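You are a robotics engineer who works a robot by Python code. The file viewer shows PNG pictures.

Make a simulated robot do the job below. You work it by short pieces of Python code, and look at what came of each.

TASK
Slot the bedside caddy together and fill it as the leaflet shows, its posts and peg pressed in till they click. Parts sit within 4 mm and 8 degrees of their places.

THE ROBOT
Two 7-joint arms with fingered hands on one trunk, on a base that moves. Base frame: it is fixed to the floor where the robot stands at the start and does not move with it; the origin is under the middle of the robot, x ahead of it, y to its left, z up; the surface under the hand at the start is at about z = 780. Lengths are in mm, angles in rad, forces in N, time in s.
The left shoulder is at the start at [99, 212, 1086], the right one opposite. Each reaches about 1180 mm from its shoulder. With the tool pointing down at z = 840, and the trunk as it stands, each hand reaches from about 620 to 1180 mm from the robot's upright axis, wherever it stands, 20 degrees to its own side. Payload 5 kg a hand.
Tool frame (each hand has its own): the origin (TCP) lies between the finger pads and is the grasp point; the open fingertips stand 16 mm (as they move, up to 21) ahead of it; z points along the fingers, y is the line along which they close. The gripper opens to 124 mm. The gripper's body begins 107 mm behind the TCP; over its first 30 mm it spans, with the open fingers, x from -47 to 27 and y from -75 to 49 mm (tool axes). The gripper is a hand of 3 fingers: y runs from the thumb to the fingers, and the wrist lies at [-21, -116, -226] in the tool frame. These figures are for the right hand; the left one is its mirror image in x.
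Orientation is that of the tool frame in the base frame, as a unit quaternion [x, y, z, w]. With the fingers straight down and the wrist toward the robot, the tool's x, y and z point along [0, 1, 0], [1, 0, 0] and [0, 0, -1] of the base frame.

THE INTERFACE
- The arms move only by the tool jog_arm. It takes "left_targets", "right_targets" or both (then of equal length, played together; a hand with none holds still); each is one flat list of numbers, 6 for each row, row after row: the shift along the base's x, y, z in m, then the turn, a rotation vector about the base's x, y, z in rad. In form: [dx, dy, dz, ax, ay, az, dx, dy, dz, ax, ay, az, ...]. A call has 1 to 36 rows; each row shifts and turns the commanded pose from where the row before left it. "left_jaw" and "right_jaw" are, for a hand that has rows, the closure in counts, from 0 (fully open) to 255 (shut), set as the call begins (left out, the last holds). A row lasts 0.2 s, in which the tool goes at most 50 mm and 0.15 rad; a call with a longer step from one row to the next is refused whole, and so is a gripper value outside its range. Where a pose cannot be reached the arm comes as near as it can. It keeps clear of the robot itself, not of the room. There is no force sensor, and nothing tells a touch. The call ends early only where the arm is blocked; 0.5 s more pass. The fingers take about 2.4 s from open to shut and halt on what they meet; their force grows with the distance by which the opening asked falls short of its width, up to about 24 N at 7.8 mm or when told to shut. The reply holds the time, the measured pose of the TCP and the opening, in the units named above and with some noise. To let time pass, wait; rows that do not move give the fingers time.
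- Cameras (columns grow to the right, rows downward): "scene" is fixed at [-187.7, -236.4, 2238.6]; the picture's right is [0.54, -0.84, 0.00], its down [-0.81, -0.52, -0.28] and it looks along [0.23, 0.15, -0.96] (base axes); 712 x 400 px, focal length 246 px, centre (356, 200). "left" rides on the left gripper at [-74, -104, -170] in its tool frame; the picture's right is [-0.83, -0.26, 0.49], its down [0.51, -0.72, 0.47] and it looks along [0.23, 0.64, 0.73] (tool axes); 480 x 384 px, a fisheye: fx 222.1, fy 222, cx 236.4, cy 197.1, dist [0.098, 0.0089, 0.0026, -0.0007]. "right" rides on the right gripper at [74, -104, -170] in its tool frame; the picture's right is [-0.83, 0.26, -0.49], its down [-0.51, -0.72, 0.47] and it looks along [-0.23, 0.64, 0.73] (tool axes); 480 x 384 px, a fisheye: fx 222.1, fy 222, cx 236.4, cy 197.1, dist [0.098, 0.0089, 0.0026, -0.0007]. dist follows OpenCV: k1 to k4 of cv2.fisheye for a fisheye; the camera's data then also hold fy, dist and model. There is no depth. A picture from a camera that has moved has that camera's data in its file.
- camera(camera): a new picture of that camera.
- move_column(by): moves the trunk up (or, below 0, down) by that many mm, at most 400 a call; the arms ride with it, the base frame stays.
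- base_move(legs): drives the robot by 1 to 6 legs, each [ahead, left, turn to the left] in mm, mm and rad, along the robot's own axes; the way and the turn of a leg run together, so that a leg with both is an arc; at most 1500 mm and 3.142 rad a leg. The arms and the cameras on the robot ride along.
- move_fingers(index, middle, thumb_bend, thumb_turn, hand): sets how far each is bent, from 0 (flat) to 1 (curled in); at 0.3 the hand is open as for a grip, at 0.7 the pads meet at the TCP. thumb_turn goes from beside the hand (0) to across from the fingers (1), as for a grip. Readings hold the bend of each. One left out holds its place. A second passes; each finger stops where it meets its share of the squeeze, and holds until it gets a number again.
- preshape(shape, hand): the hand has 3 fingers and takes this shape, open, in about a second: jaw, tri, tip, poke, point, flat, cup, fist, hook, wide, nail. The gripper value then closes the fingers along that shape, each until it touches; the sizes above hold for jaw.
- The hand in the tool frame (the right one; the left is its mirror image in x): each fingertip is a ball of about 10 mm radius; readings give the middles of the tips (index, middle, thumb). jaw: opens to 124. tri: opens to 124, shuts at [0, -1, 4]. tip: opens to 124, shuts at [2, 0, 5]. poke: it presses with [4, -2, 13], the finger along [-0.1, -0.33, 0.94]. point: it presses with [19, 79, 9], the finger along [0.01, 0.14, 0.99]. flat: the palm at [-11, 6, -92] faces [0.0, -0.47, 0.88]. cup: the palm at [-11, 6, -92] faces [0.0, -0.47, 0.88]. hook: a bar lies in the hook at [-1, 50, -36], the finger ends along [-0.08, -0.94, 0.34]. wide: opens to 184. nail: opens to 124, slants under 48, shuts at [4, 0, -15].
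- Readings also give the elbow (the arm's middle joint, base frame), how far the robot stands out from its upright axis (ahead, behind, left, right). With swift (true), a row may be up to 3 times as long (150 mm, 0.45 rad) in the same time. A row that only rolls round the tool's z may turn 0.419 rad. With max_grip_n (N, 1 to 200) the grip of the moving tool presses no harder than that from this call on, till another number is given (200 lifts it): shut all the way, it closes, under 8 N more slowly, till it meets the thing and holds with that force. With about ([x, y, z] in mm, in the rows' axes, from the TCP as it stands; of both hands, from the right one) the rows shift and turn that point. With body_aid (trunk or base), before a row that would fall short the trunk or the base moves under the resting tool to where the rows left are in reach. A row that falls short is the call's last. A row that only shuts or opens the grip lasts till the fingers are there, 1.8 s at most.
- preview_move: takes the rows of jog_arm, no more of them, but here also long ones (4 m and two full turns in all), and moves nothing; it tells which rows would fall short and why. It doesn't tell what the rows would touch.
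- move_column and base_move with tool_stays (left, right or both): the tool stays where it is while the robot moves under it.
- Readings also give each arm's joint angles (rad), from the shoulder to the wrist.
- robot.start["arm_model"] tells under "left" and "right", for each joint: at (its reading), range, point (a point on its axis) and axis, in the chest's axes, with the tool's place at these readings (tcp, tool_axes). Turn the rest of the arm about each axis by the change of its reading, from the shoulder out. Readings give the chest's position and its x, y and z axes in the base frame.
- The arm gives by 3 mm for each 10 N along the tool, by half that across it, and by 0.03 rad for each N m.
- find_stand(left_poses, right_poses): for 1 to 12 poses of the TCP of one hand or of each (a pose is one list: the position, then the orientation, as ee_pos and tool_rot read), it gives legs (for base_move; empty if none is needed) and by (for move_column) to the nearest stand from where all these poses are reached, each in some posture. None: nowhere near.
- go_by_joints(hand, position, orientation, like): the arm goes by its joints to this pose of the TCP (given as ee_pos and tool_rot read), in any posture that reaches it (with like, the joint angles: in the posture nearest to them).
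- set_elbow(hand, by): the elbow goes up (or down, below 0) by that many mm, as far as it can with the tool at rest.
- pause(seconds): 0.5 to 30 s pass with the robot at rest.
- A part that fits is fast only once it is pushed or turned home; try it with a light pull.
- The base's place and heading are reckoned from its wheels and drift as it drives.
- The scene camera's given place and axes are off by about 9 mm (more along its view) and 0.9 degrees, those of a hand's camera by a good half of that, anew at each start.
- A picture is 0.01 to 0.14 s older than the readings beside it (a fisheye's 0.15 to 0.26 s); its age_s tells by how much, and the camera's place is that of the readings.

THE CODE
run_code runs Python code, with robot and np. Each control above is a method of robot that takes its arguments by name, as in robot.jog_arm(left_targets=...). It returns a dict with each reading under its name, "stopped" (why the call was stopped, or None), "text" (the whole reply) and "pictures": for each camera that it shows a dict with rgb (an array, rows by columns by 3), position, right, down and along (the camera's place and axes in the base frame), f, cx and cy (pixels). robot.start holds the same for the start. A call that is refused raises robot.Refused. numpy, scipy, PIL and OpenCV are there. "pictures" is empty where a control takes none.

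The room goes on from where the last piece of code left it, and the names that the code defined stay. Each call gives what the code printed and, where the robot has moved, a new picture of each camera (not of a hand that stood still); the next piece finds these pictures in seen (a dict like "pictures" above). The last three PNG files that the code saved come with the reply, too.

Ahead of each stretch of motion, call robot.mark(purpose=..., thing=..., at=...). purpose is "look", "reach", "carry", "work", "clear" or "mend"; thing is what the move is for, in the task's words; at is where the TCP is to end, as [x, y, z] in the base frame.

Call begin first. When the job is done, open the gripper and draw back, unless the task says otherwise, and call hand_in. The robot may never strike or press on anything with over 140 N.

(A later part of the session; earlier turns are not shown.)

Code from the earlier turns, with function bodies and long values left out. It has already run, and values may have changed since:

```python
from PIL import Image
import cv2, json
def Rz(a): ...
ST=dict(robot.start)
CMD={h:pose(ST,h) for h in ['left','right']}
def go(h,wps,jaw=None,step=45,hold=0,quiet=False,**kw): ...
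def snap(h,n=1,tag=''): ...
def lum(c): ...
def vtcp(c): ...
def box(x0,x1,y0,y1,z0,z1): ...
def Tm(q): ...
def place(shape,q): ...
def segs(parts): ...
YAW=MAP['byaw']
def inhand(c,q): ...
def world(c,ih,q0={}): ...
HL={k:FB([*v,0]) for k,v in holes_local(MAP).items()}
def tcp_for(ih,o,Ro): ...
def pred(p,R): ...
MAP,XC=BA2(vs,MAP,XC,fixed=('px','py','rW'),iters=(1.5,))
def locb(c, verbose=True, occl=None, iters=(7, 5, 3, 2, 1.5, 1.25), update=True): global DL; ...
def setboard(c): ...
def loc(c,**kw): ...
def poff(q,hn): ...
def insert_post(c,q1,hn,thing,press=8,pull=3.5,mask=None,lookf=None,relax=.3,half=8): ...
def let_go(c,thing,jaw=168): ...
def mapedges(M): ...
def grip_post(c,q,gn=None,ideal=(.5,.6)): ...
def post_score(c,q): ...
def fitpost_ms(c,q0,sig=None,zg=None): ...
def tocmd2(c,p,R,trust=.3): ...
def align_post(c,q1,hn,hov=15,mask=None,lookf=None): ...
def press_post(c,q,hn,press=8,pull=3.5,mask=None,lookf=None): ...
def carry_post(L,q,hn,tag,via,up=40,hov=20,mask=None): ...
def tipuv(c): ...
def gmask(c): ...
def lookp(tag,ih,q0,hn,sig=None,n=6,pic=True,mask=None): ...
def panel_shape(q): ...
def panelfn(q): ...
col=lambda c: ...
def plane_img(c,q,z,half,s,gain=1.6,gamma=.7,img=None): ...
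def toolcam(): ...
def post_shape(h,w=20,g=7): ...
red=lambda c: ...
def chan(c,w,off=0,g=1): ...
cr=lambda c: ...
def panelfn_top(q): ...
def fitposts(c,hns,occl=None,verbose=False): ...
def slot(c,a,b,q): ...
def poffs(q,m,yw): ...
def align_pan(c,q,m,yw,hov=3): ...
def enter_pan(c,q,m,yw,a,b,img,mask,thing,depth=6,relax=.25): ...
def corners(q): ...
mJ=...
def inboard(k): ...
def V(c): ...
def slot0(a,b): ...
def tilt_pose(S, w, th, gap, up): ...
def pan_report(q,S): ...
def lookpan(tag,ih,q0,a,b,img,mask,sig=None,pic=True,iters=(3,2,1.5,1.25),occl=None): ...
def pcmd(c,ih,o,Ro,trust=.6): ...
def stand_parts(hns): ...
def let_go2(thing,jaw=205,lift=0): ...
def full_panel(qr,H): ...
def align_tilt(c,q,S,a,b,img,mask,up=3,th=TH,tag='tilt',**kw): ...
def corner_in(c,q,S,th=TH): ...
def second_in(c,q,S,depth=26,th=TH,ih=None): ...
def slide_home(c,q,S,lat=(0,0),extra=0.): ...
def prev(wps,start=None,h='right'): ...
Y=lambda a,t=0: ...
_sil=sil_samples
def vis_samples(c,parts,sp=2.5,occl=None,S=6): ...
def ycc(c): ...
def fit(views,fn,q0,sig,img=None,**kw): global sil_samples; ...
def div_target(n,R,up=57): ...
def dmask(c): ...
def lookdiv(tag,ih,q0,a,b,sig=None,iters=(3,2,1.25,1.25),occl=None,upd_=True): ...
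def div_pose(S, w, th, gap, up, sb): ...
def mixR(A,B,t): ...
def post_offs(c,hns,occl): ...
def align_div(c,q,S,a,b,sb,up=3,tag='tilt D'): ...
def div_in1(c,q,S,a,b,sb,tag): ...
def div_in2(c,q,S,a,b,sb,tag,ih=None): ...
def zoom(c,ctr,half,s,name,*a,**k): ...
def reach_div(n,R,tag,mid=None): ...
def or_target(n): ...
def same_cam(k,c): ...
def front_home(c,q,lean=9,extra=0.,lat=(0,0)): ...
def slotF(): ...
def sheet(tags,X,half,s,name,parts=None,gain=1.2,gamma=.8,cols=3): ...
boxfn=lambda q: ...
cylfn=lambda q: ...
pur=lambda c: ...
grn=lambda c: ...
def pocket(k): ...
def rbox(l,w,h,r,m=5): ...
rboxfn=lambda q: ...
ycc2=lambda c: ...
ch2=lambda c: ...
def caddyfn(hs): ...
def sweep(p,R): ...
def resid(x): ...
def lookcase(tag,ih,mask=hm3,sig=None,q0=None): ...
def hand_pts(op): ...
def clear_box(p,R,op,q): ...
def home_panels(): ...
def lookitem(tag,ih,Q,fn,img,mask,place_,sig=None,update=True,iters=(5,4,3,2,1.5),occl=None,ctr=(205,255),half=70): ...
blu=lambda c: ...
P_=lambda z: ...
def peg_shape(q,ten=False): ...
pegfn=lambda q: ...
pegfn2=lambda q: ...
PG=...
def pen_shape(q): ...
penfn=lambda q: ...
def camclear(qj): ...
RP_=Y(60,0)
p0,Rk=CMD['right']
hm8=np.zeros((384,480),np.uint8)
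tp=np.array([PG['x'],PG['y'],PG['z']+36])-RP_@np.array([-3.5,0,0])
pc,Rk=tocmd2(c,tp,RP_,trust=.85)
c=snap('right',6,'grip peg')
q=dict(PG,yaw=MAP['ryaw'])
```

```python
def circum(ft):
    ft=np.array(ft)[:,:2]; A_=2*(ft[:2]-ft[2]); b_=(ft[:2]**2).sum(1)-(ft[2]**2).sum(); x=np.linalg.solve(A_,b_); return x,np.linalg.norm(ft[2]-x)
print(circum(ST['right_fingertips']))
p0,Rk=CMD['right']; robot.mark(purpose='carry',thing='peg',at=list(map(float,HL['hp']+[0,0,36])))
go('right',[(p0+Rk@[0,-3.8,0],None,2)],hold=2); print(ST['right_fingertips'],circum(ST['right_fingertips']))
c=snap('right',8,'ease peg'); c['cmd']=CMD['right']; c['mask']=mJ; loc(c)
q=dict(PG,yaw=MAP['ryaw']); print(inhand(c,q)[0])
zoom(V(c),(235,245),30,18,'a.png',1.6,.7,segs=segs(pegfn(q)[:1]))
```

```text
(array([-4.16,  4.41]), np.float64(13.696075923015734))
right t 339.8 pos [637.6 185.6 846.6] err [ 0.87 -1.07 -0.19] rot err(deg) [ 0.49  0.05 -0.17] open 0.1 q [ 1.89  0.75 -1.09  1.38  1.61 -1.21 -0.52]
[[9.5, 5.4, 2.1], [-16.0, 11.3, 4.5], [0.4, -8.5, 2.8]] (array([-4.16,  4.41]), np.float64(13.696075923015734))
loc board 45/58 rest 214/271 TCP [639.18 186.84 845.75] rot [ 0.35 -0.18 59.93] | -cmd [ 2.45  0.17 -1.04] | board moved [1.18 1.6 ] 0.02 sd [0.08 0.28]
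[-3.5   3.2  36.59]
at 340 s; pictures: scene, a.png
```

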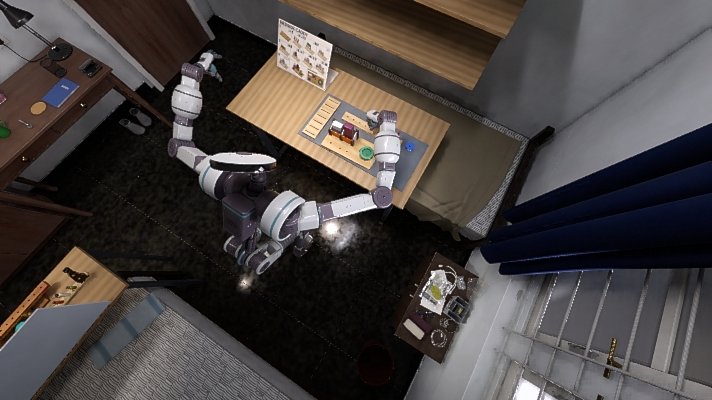

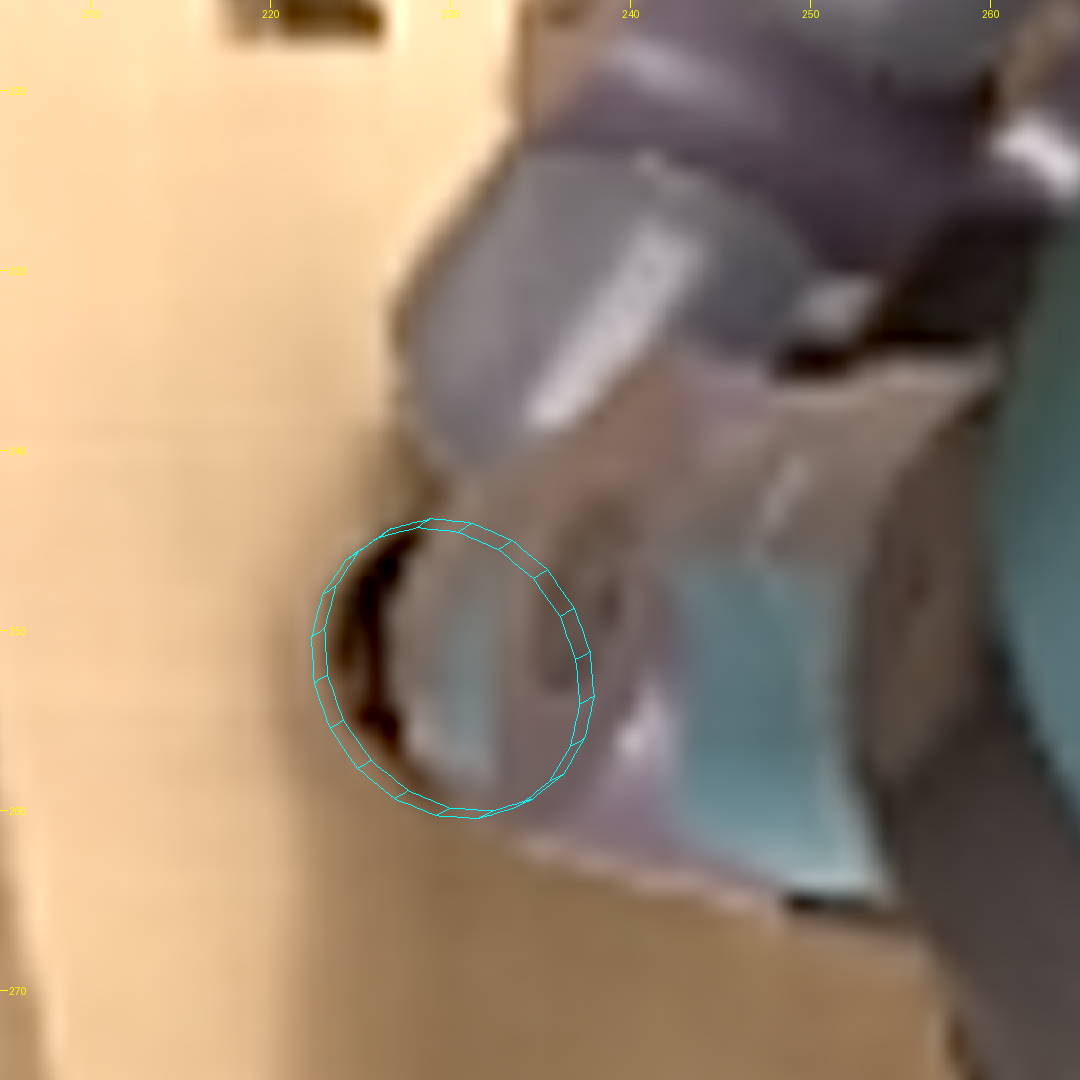

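```python
ihp=(np.array([-3.9,3.6,35.]),vtcp(c)[1].T@Rz(MAP['ryaw']))
hp=HL['hp']; pT,RT=tcp_for(ihp,hp+[0,0,22],Rz(YAW)); print(pT)
p0,Rk=CMD['right']; pc=pT-[.3,0,0]
W_=[(p0+[0,0,15],None,5),(p0+[-12,-3,58],None,25),(np.array([480,155,908.]),RT,42),(np.array([412,205,906.]),RT,42),(pc+[0,-14,16],RT,38),(pc,RT,10)]
go('right',W_,hold=2); print(ST['right_fingertips'],circum(ST['right_fingertips']))
c=snap('right',10,'hover hp'); c['cmd']=CMD['right']; m_=mJ.copy(); cv2.circle(m_,(226,253),13,1,-1); mP=m_; c['mask']=mP; locb(c,iters=(4,3,2,1.5,1.25))
q=world(c,ihp,PG); print(poff(q,'hp'))
zoom(V(c),(226,252),20,27,'a.png',1.6,.7,segs=segs([pegfn2(q)[i] for i in(0,3)])); zoom(V(c),(226,252),20,27,'b.png',1.6,.7)
```

```text
[403.87 355.59 870.48]
right t 344.1 pos [402.1 355.2 868.4] err [-1.47 -0.39 -2.08] rot err(deg) [ 0.32 -0.08 -0.29] open 0.1 q [ 1.85  0.83 -1.14  2.1   1.37 -1.19  0.14]
[[8.7, 4.8, 2.5], [-16.6, 13.6, 5.3], [1.5, -6.4, 3.2]] (array([-5.14,  5.78]), np.float64(13.873637518098356))
loc board 53/56 rest 108/127 TCP [405.51 356.98 869.45] rot [ 0.63 -0.48 61.7 ] | -cmd [ 1.94  1.39 -1.03] | board moved [1.62 0.55] 0.12 sd [0.12 0.19]
[ 0.36  1.17 20.99]
at 344 s; pictures: scene, right, a.png, b.png
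```

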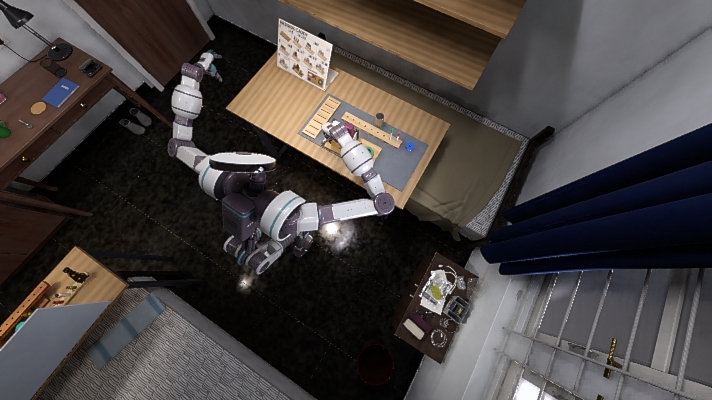

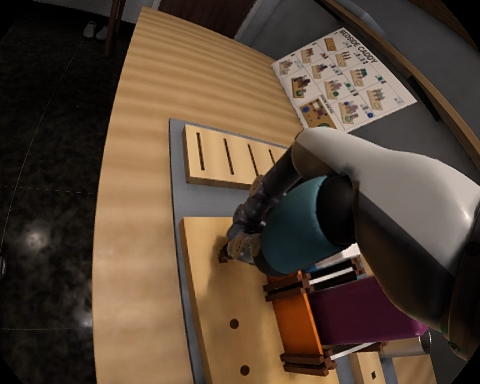

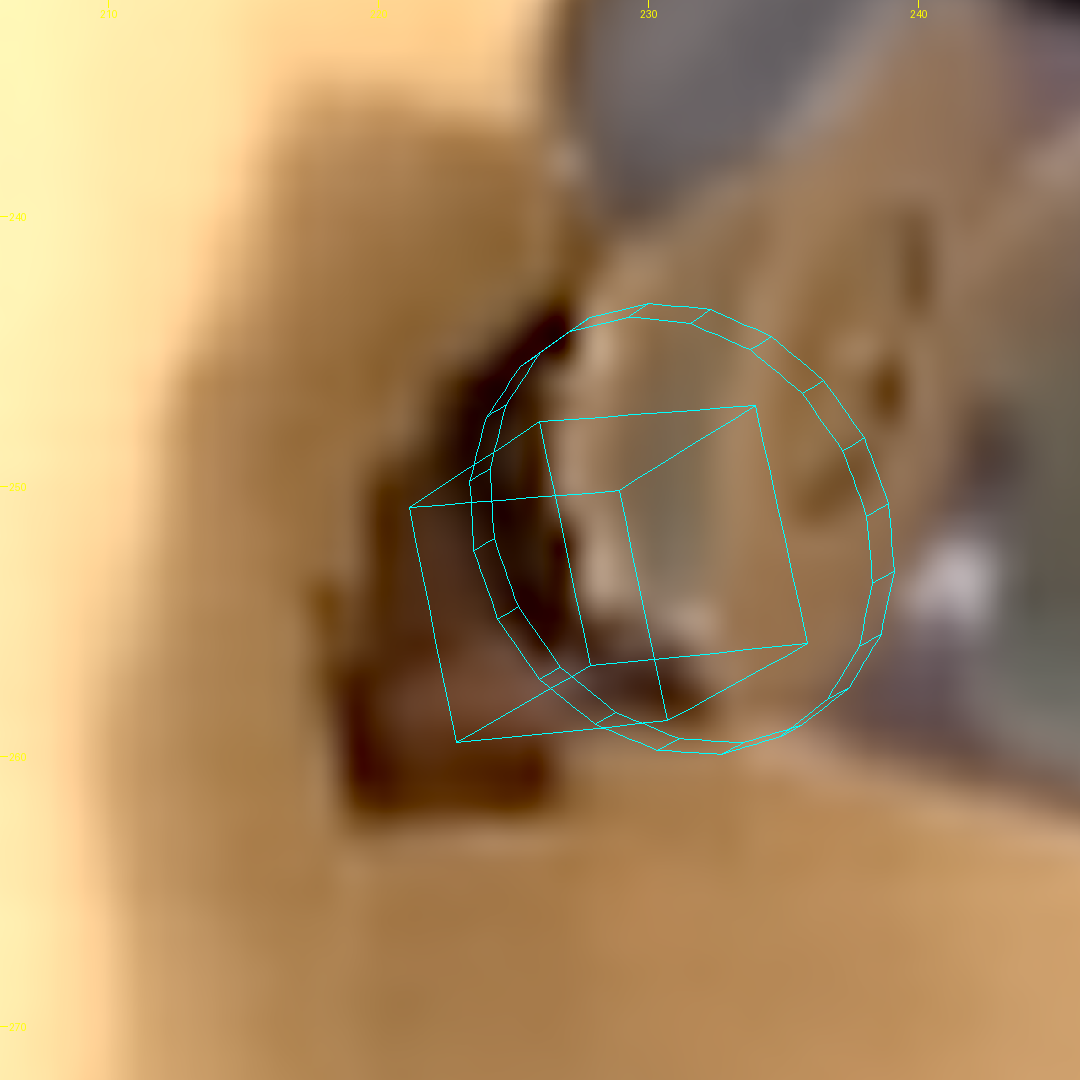

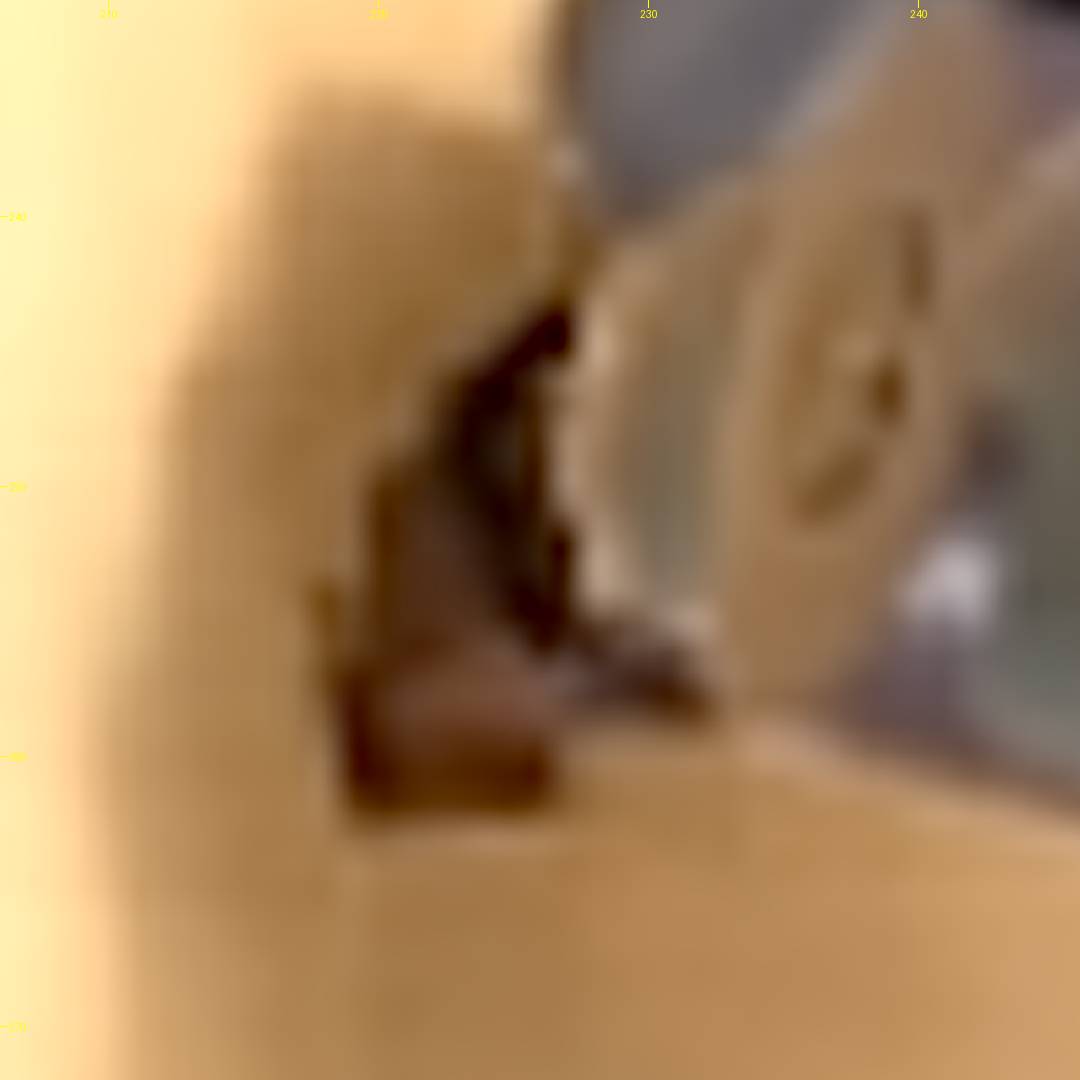

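```python
cH=c; p0,Rk=CMD['right']; p1=p0+Rk@[0,13,0]; robot.mark(purpose='look',thing='peg',at=list(map(float,p1)))
go('right',[(p1,None,7)],hold=1); print(ST['right_fingertips'],circum(ST['right_fingertips']))
c=snap('right',16,'aside hp'); c['cmd']=CMD['right']; c['mask']=mP; locb(c,iters=(4,3,2,1.5,1.25))
q=world(c,ihp,PG)
zoom(V(c),(226,254),20,27,'a.png',1.8,.7,segs=segs([pegfn2(q)[i] for i in(0,3)])); zoom(V(c),(226,254),20,27,'b.png',1.8,.7)
Image.fromarray(np.clip(255*(np.clip(c['f32'][238:266,214:238]*2,0,255)/255)**.7,0,255).astype(np.uint8)).resize((24*36,28*36),Image.NEAREST).save('c.png')
```

```text
right t 344.9 pos [409.  367.5 870.1] err [-0.71  0.45 -0.45] rot err(deg) [ 0.35  0.03 -0.29] open 0.1 q [ 1.86  0.79 -1.14  2.08  1.35 -1.19  0.15]
[[8.7, 4.8, 2.5], [-16.6, 13.6, 5.3], [1.5, -6.4, 3.2]] (array([-5.14,  5.78]), np.float64(13.873637518098356))
loc board 50/57 rest 94/114 TCP [410.26 366.48 868.84] rot [ 0.64 -0.43 61.66] | -cmd [ 0.54 -0.57 -1.71] | board moved [-0.06  0.02] -0.01 sd [0.14 0.2 ]
at 345 s; pictures: scene, right, a.png, b.png, c.png
```

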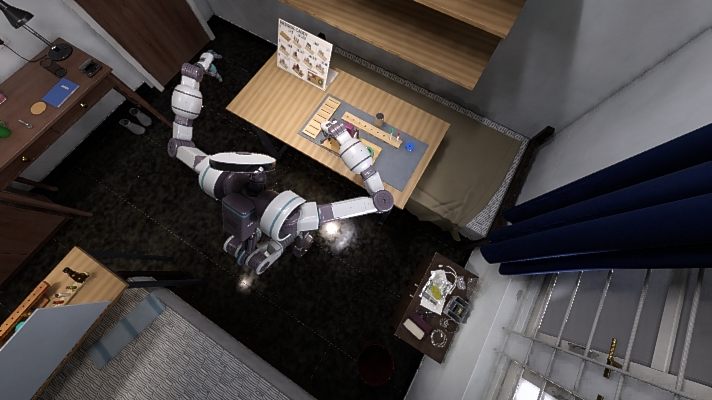

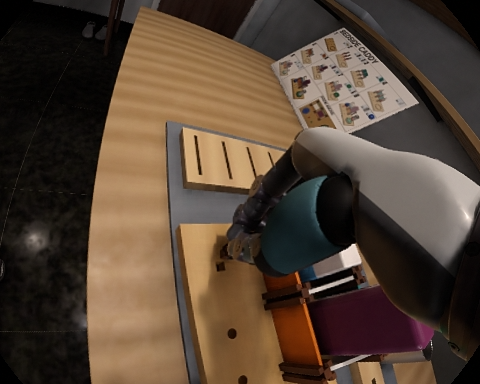

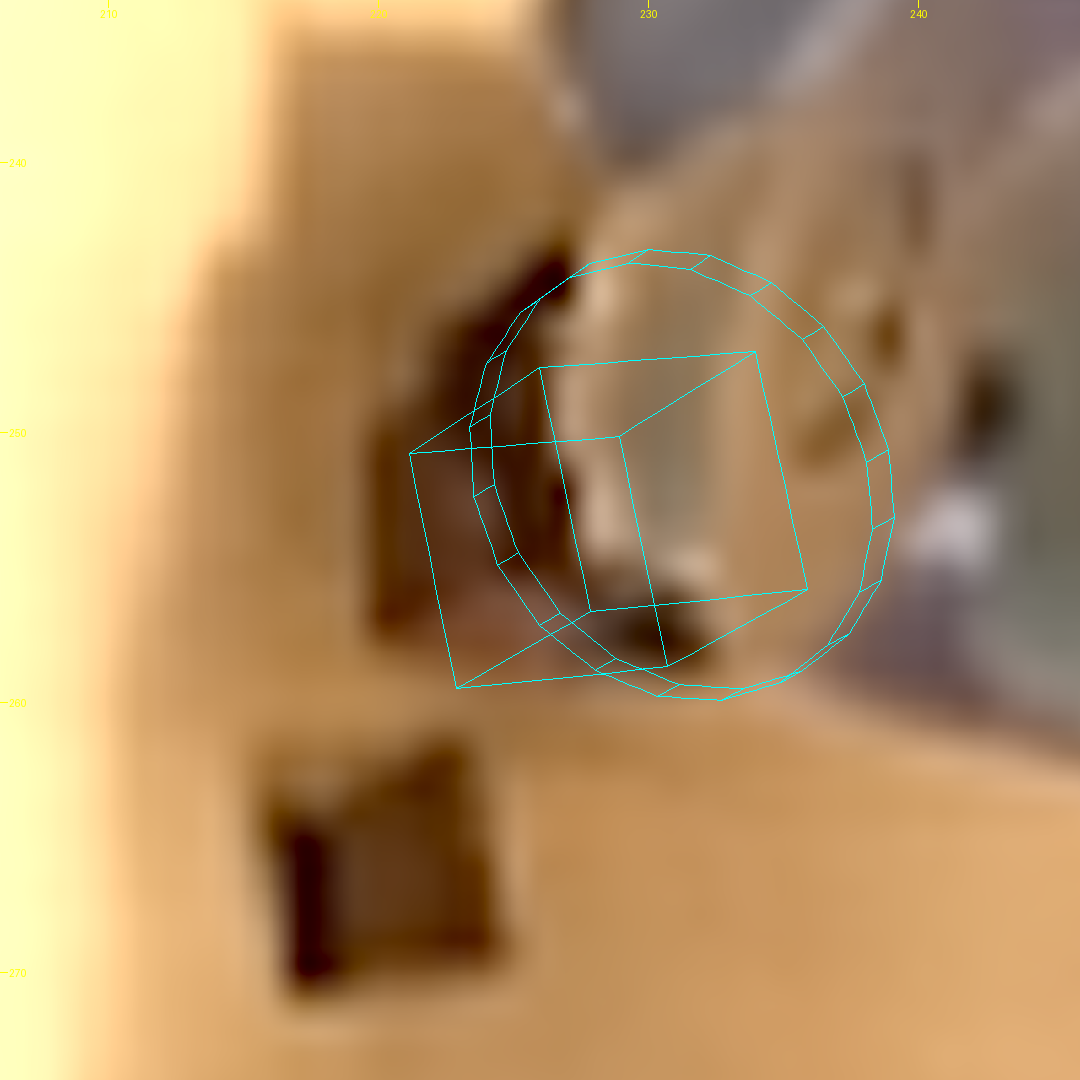

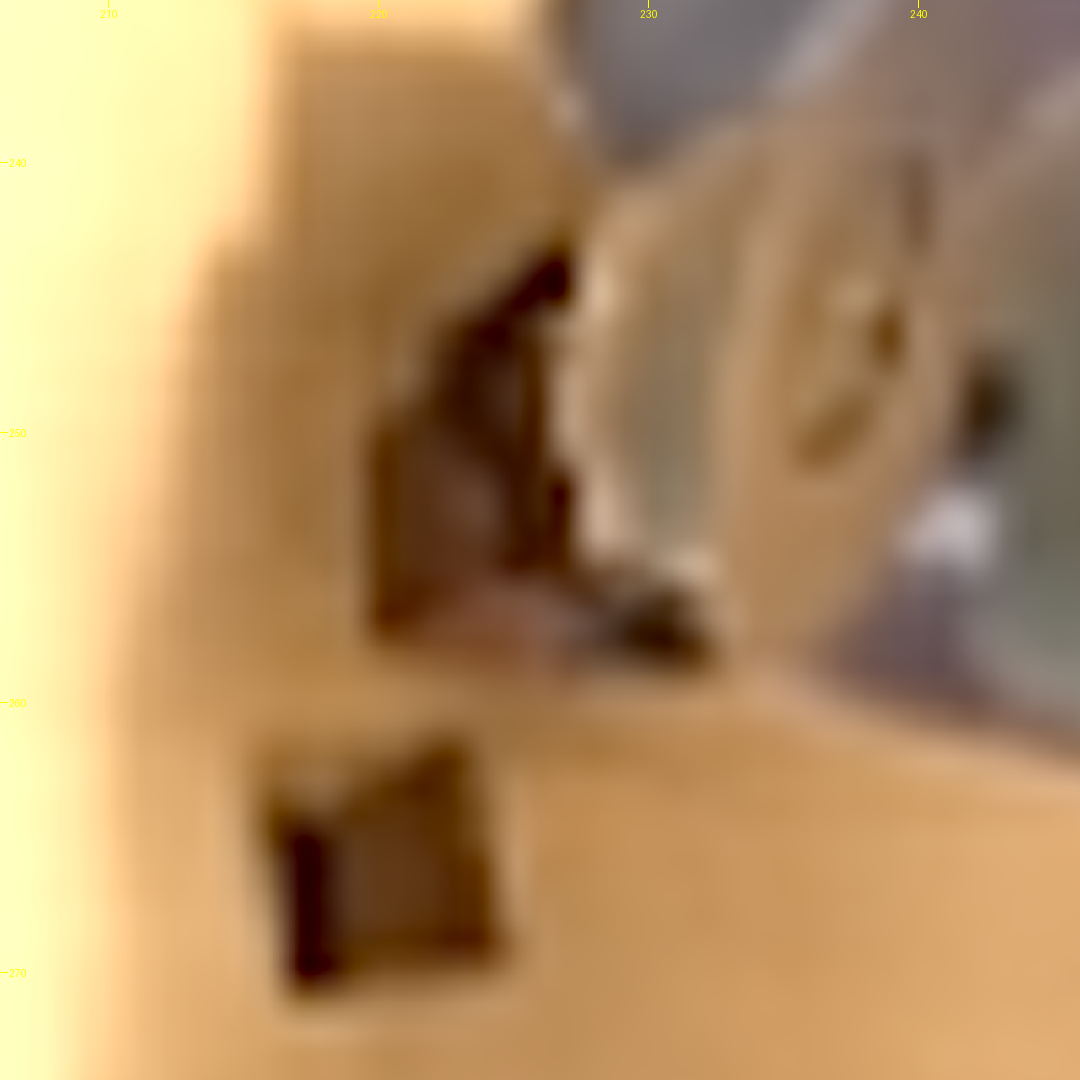

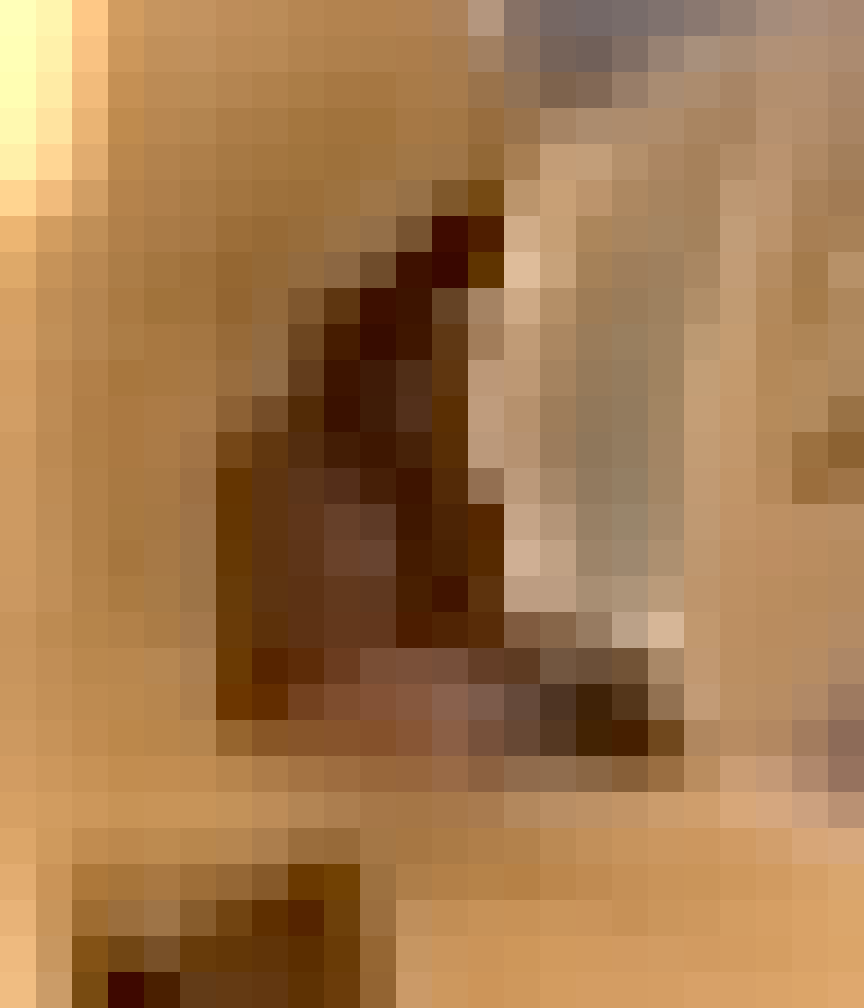

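```python
cA=c
tm=np.zeros((384,480),np.uint8); cv2.fillPoly(tm,[np.array([(226,236),(226,244),(226,252),(228,256),(232,256),(233,262),(260,262),(260,230)],np.int32)],1)
def peg_from(c,g):
    p,R=vtcp(c); P_=p+R@np.array([g['px'],g['py'],3.5]); up=R@np.array([g['tx'],g['ty'],-1.]); up/=np.linalg.norm(up)
    ax=np.cross([0,0,1],up); s=np.linalg.norm(ax); rv=ax/max(s,1e-9)*np.arctan2(s,up[2]); o=P_-up*g['L']
    return dict(PG,x=o[0],y=o[1],z=o[2],ax=rv[0],ay=rv[1],yaw=g['yaw'],tl=g['tl'])
def fitpeg(c,g0,sig=None,iters=(2.5,2,1.5,1.25),mask=None):
    fn=lambda g:pegfn2(peg_from(c,g))
    g=fit([c],fn,g0,sig or dict(px=.8,py=.8,tx=.1,ty=.1,L=1.,yaw=.3),img=lum,thr=3,iters=iters,mask=tm if mask is None else mask); return g
_sil0=_sil
def _sil(c,parts,sp=1.0,occl=None,S=6): return _sil0(c,parts,sp=1.0,occl=occl,S=S)
for y0 in (-5,-12,-18):
  for tl in (12,):
    g=fitpeg(c,dict(px=-5.1,py=5.8,tx=-.09,ty=.02,L=31.5,yaw=YAW+np.radians(y0),tl=tl)); q=peg_from(c,g); tip=np.array([q['x'],q['y'],q['z']])-Tm(q)[:,2]*tl; p,R=vtcp(c)
    print('  yaw vs board',round(np.degrees(g['yaw']-YAW),1),'tip in tool',R.T@(tip-p),'tilt',np.degrees([g['tx'],g['ty']]))
zoom(V(c),(226,254),20,27,'a.png',1.8,.7,segs=segs([pegfn2(q)[i] for i in(0,3)]))
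```

```text
px=-4.46(0.37) py=6.16(0.48) tx=-0.08(0.01) ty=0.09(0.01) L=31.73(0.69) yaw=-8.84(1.69) | n [49] med [0.11]
  yaw vs board -12.4 tip in tool [-0.92  2.32 46.91] tilt [-4.67  5.07]
px=-4.60(0.37) py=6.16(0.48) tx=-0.09(0.01) ty=0.09(0.01) L=31.56(0.68) yaw=-9.33(1.76) | n [48] med [0.12]
  yaw vs board -12.9 tip in tool [-0.82  2.22 46.71] tilt [-5.01  5.22]
px=-4.46(0.37) py=6.15(0.48) tx=-0.08(0.01) ty=0.09(0.01) L=31.69(0.69) yaw=-9.41(1.73) | n [50] med [0.09]
  yaw vs board -13.0 tip in tool [-0.9   2.3  46.87] tilt [-4.71  5.08]
at 345 s; pictures: a.png
```

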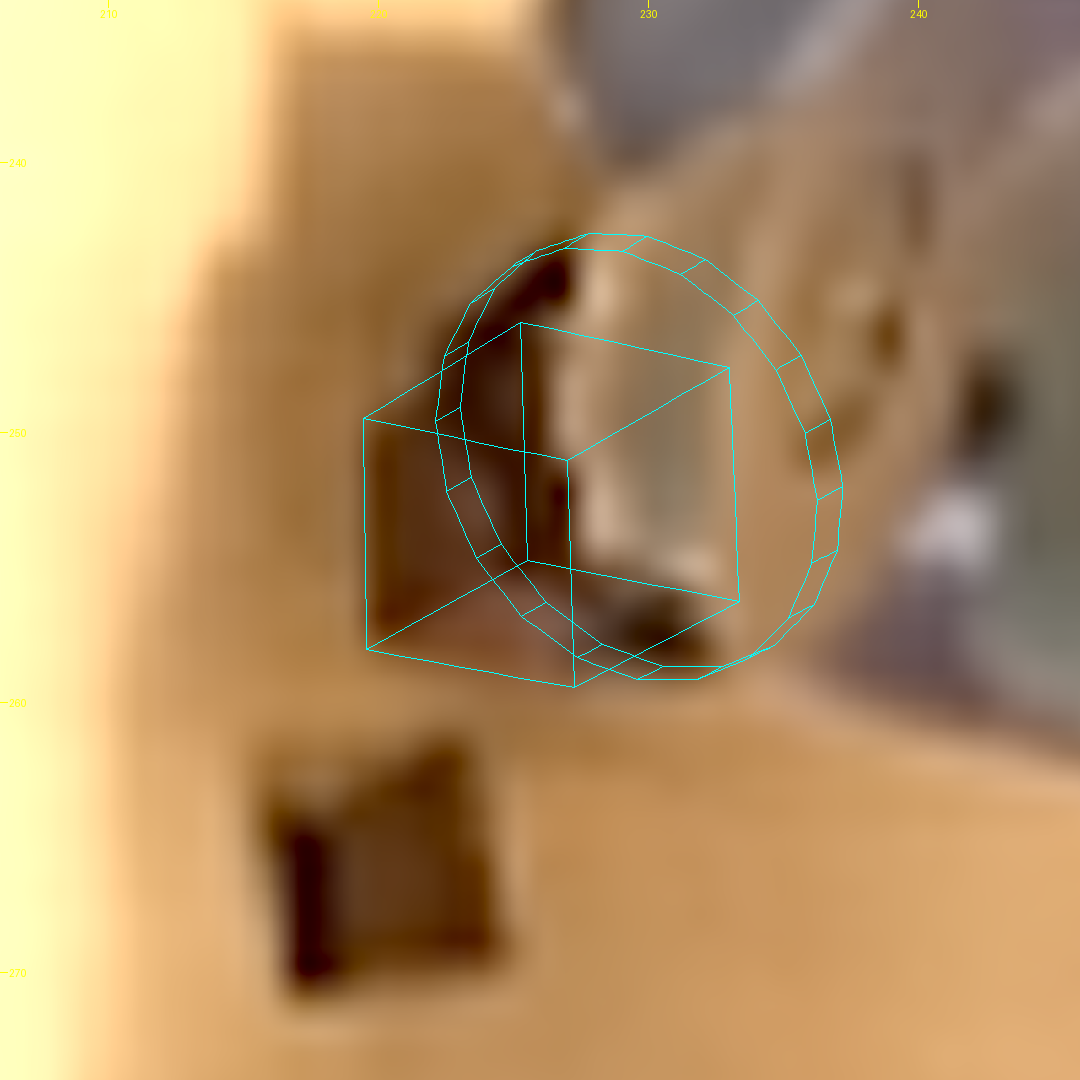

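```python
g['yaw']=YAW+np.radians(-12.8); q=peg_from(c,g); ihp=inhand(c,q); gP=dict(g)
robot.mark(purpose='carry',thing='peg',at=list(map(float,HL['hp']+[0,0,36])))
pc,Rk=pcmd(c,ihp,HL['hp']+[0,0,15],Rz(YAW),trust=.6)
go('right',[(pc+[0,0,3],Rk,5),(pc,Rk,1.5)],hold=3); print(ST['right_fingertips'],circum(ST['right_fingertips']))
def lookpeg(tag,ih,n=12):
    c=snap('right',n,tag); c['cmd']=CMD['right']; c['mask']=mP; locb(c,iters=(4,3,2,1.5,1.25))
    q=dict(world(c,ih,PG),tl=12); tip=np.array([q['x'],q['y'],q['z']])-Tm(q)[:,2]*12
    print('  tip-hole',tip-HL['hp'],'flange',poff(q,'hp'),'yaw',round(np.degrees(q['yaw']-YAW),1),'tilt',np.degrees([q['ax'],q['ay']]))
    h_=place([box(-5.3,5.3,-5.3,5.3,0,.01)],dict(x=HL['hp'][0],y=HL['hp'][1],z=HL['hp'][2],yaw=YAW))
    zoom(V(c),(226,253),18,30,'a.png',1.8,.7,segs=segs([pegfn2(q)[i] for i in(0,3)]+h_)); zoom(V(c),(226,253),18,30,'b.png',1.8,.7); return c,q
c,q=lookpeg('low hp',ihp)
```

```text
right t 346.8 pos [403.4 352.  863.4] err [-0.49 -1.01 -0.49] rot err(deg) [ 0.39  0.3  -0.03] open 0.1 q [ 1.83  0.86 -1.12  2.1   1.47 -1.09 -0.17]
[[8.7, 4.8, 2.5], [-16.6, 13.6, 5.3], [1.5, -6.4, 3.2]] (array([-5.14,  5.78]), np.float64(13.873637518098356))
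loc board 47/50 rest 55/74 TCP [405.85 353.84 862.9 ] rot [-0.68 -7.47 74.58] | -cmd [ 1.96  0.83 -0.99] | board moved [ 0.12 -0.13] -0.01 sd [0.12 0.25]
  tip-hole [1.67 1.34 3.17] flange [ 1.66  1.33 15.17] yaw 0.2 tilt [ 0.08 -0.06]
at 347 s; pictures: scene, right, a.png, b.png
```

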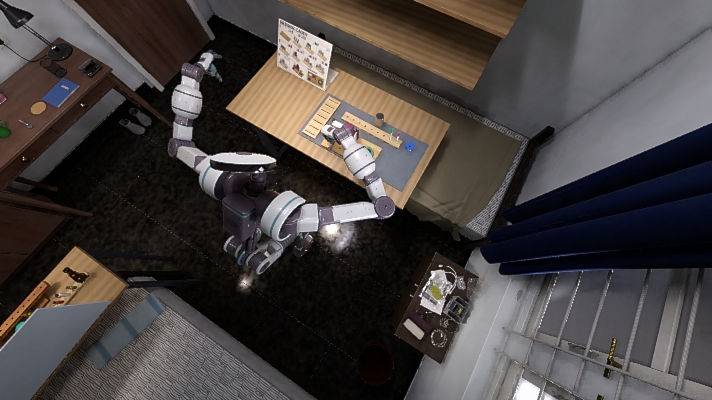

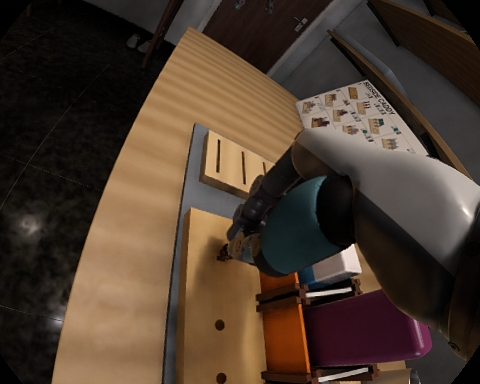

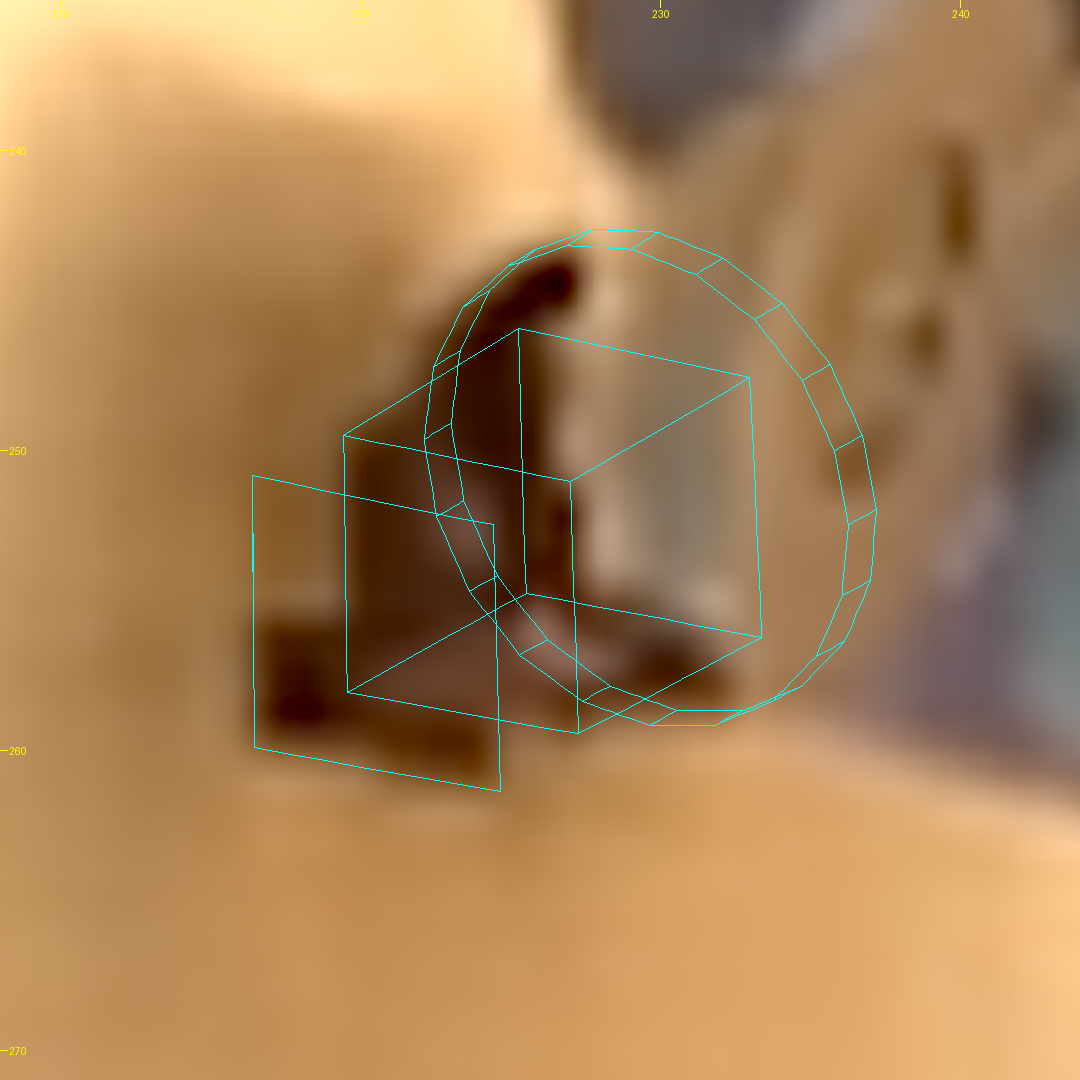

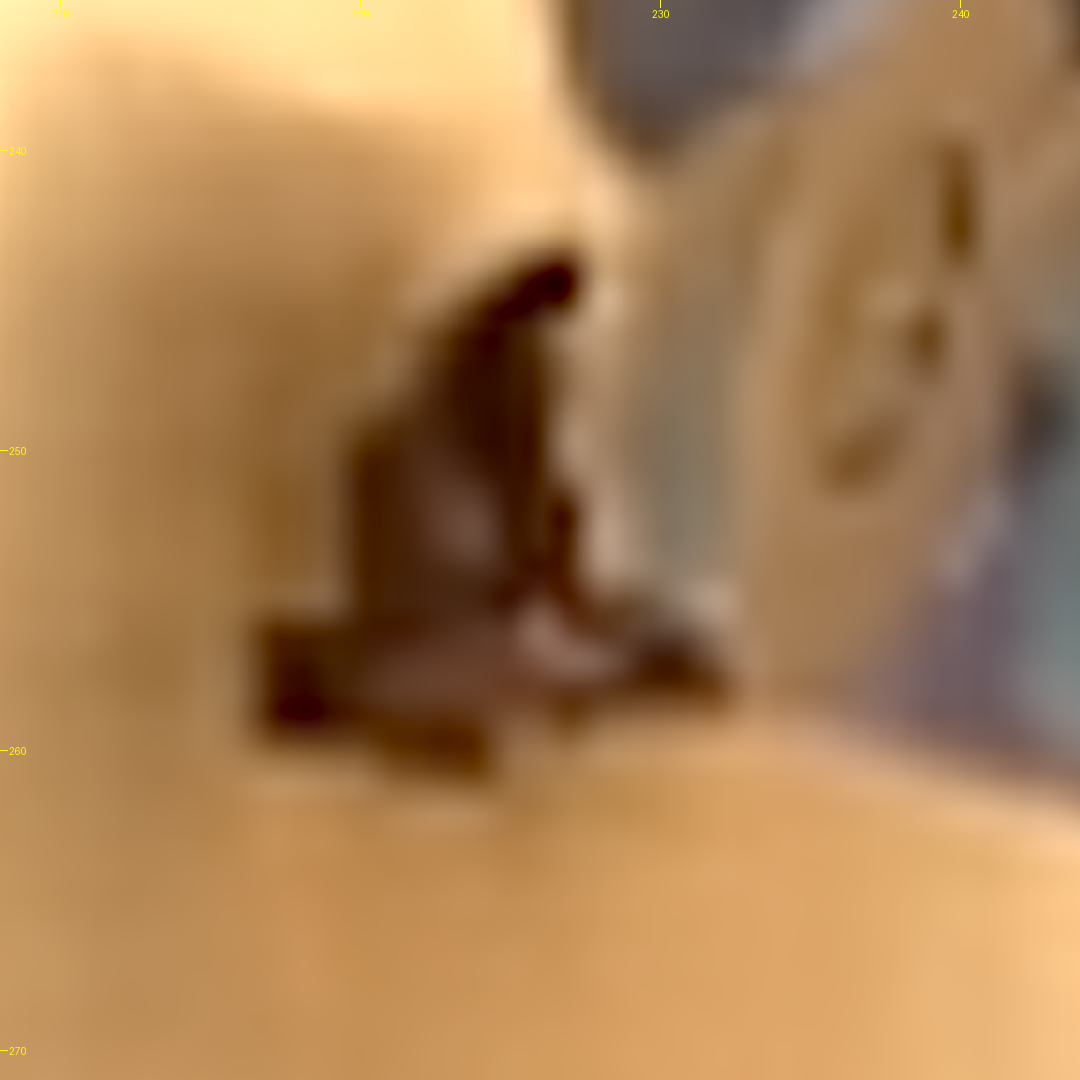

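```python
off=poff(q,'hp'); p0,Rk=CMD['right']
go('right',[(p0-[off[0],off[1],1.0],Rk,1.2),(p0-[off[0],off[1],1.8],Rk,1)],hold=2,quiet=True)
c,q=lookpeg('ctr hp',ihp)
```

```text
loc board 52/61 rest 53/72 TCP [403.97 353.12 860.97] rot [-1.63 -8.09 74.38] | -cmd [ 1.74  1.44 -1.12] | board moved [-0.12  0.04] 0.04 sd [0.15 0.3 ]
  tip-hole [0.82 0.32 1.32] flange [ 0.61  0.37 13.32] yaw -0.1 tilt [-0.27 -1.05]
at 348 s; pictures: scene, a.png, b.png
```

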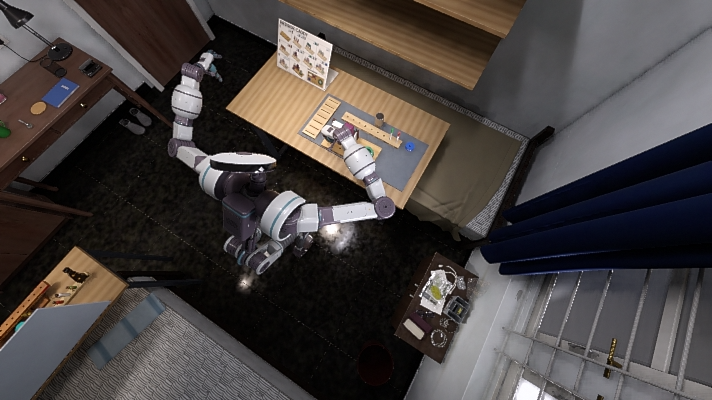

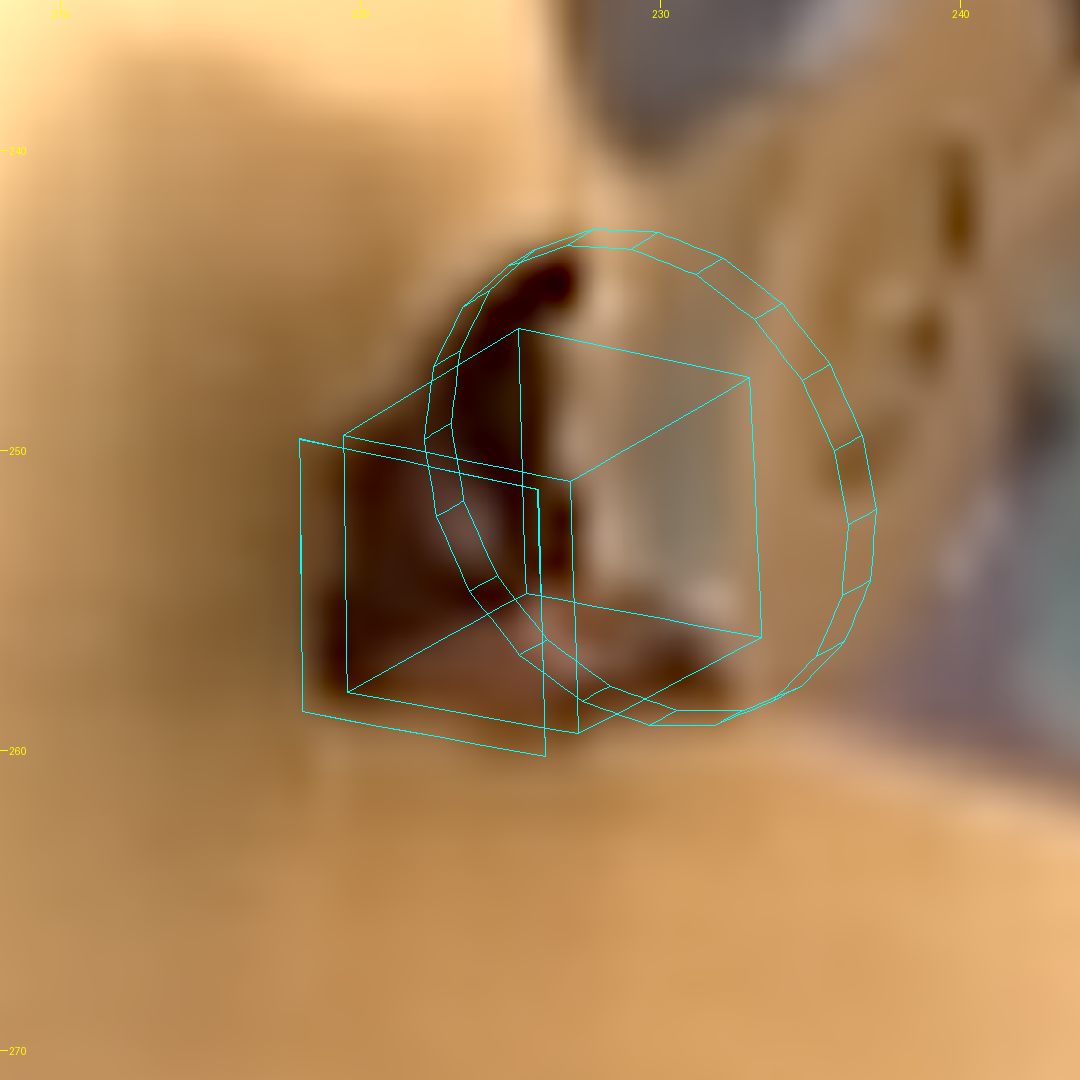

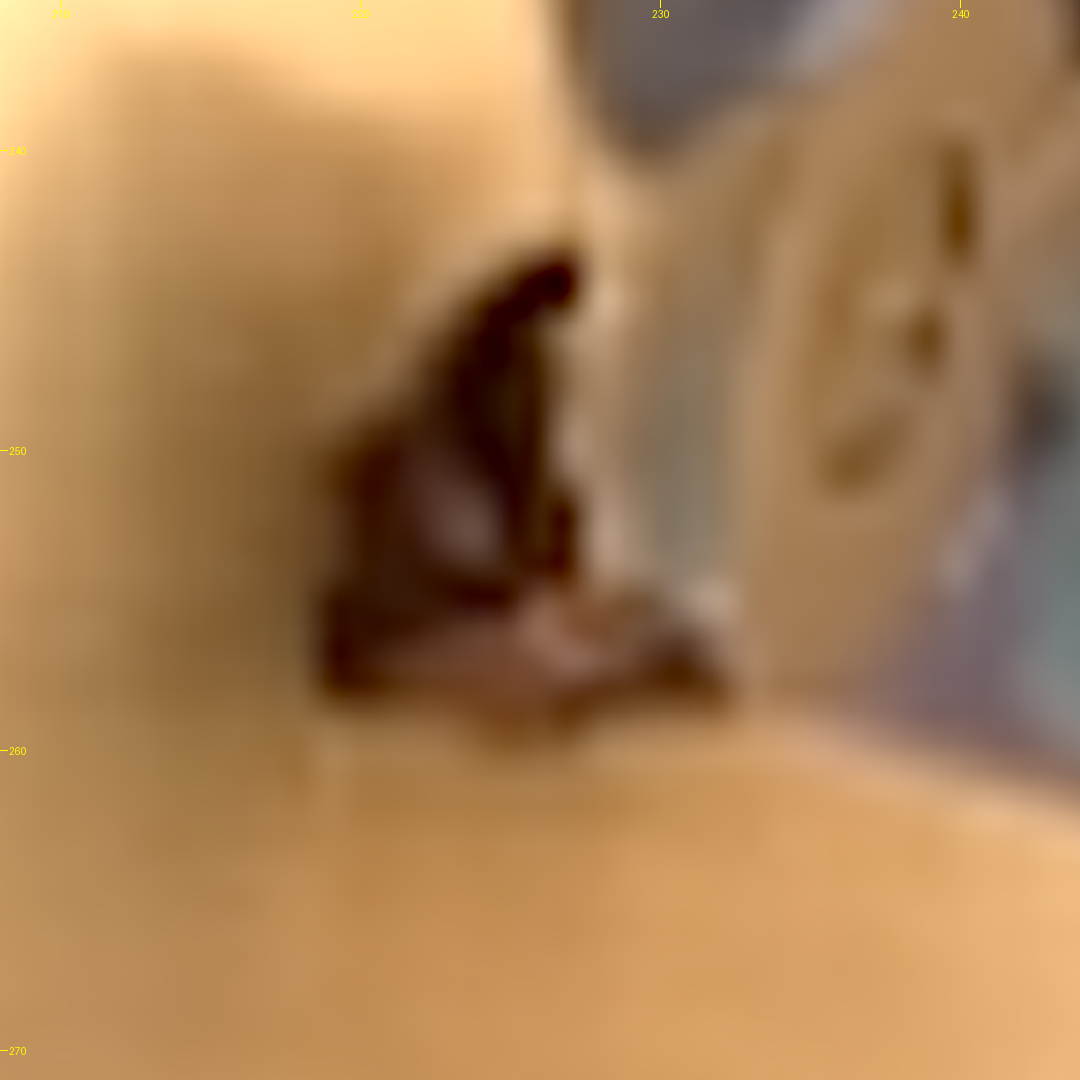

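```python
p0,Rk=CMD['right']; robot.mark(purpose='work',thing='peg',at=list(map(float,vtcp(c)[0]-[0,0,13])))
go('right',[(p0-[.6,.25,.4],Rk,1),(p0-[.6,.25,6.3],Rk,1.5)],hold=1,quiet=True); print(ST['right_fingertips'])
c,q=lookpeg('half hp',ihp)
```

```text
[[8.7, 4.8, 2.5], [-16.6, 13.6, 5.3], [1.5, -6.4, 3.2]]
loc board 54/62 rest 53/71 TCP [403.28 351.78 856.32] rot [-0.91 -7.71 74.4 ] | -cmd [1.65 0.35 0.52] | board moved [ 0.02 -0.23] -0.18 sd [0.13 0.29]
  tip-hole [-0.83 -0.7  -3.39] flange [-0.91 -0.71  8.61] yaw 0.2 tilt [ 0.05 -0.36]
at 349 s; pictures: scene, right, a.png, b.png
```

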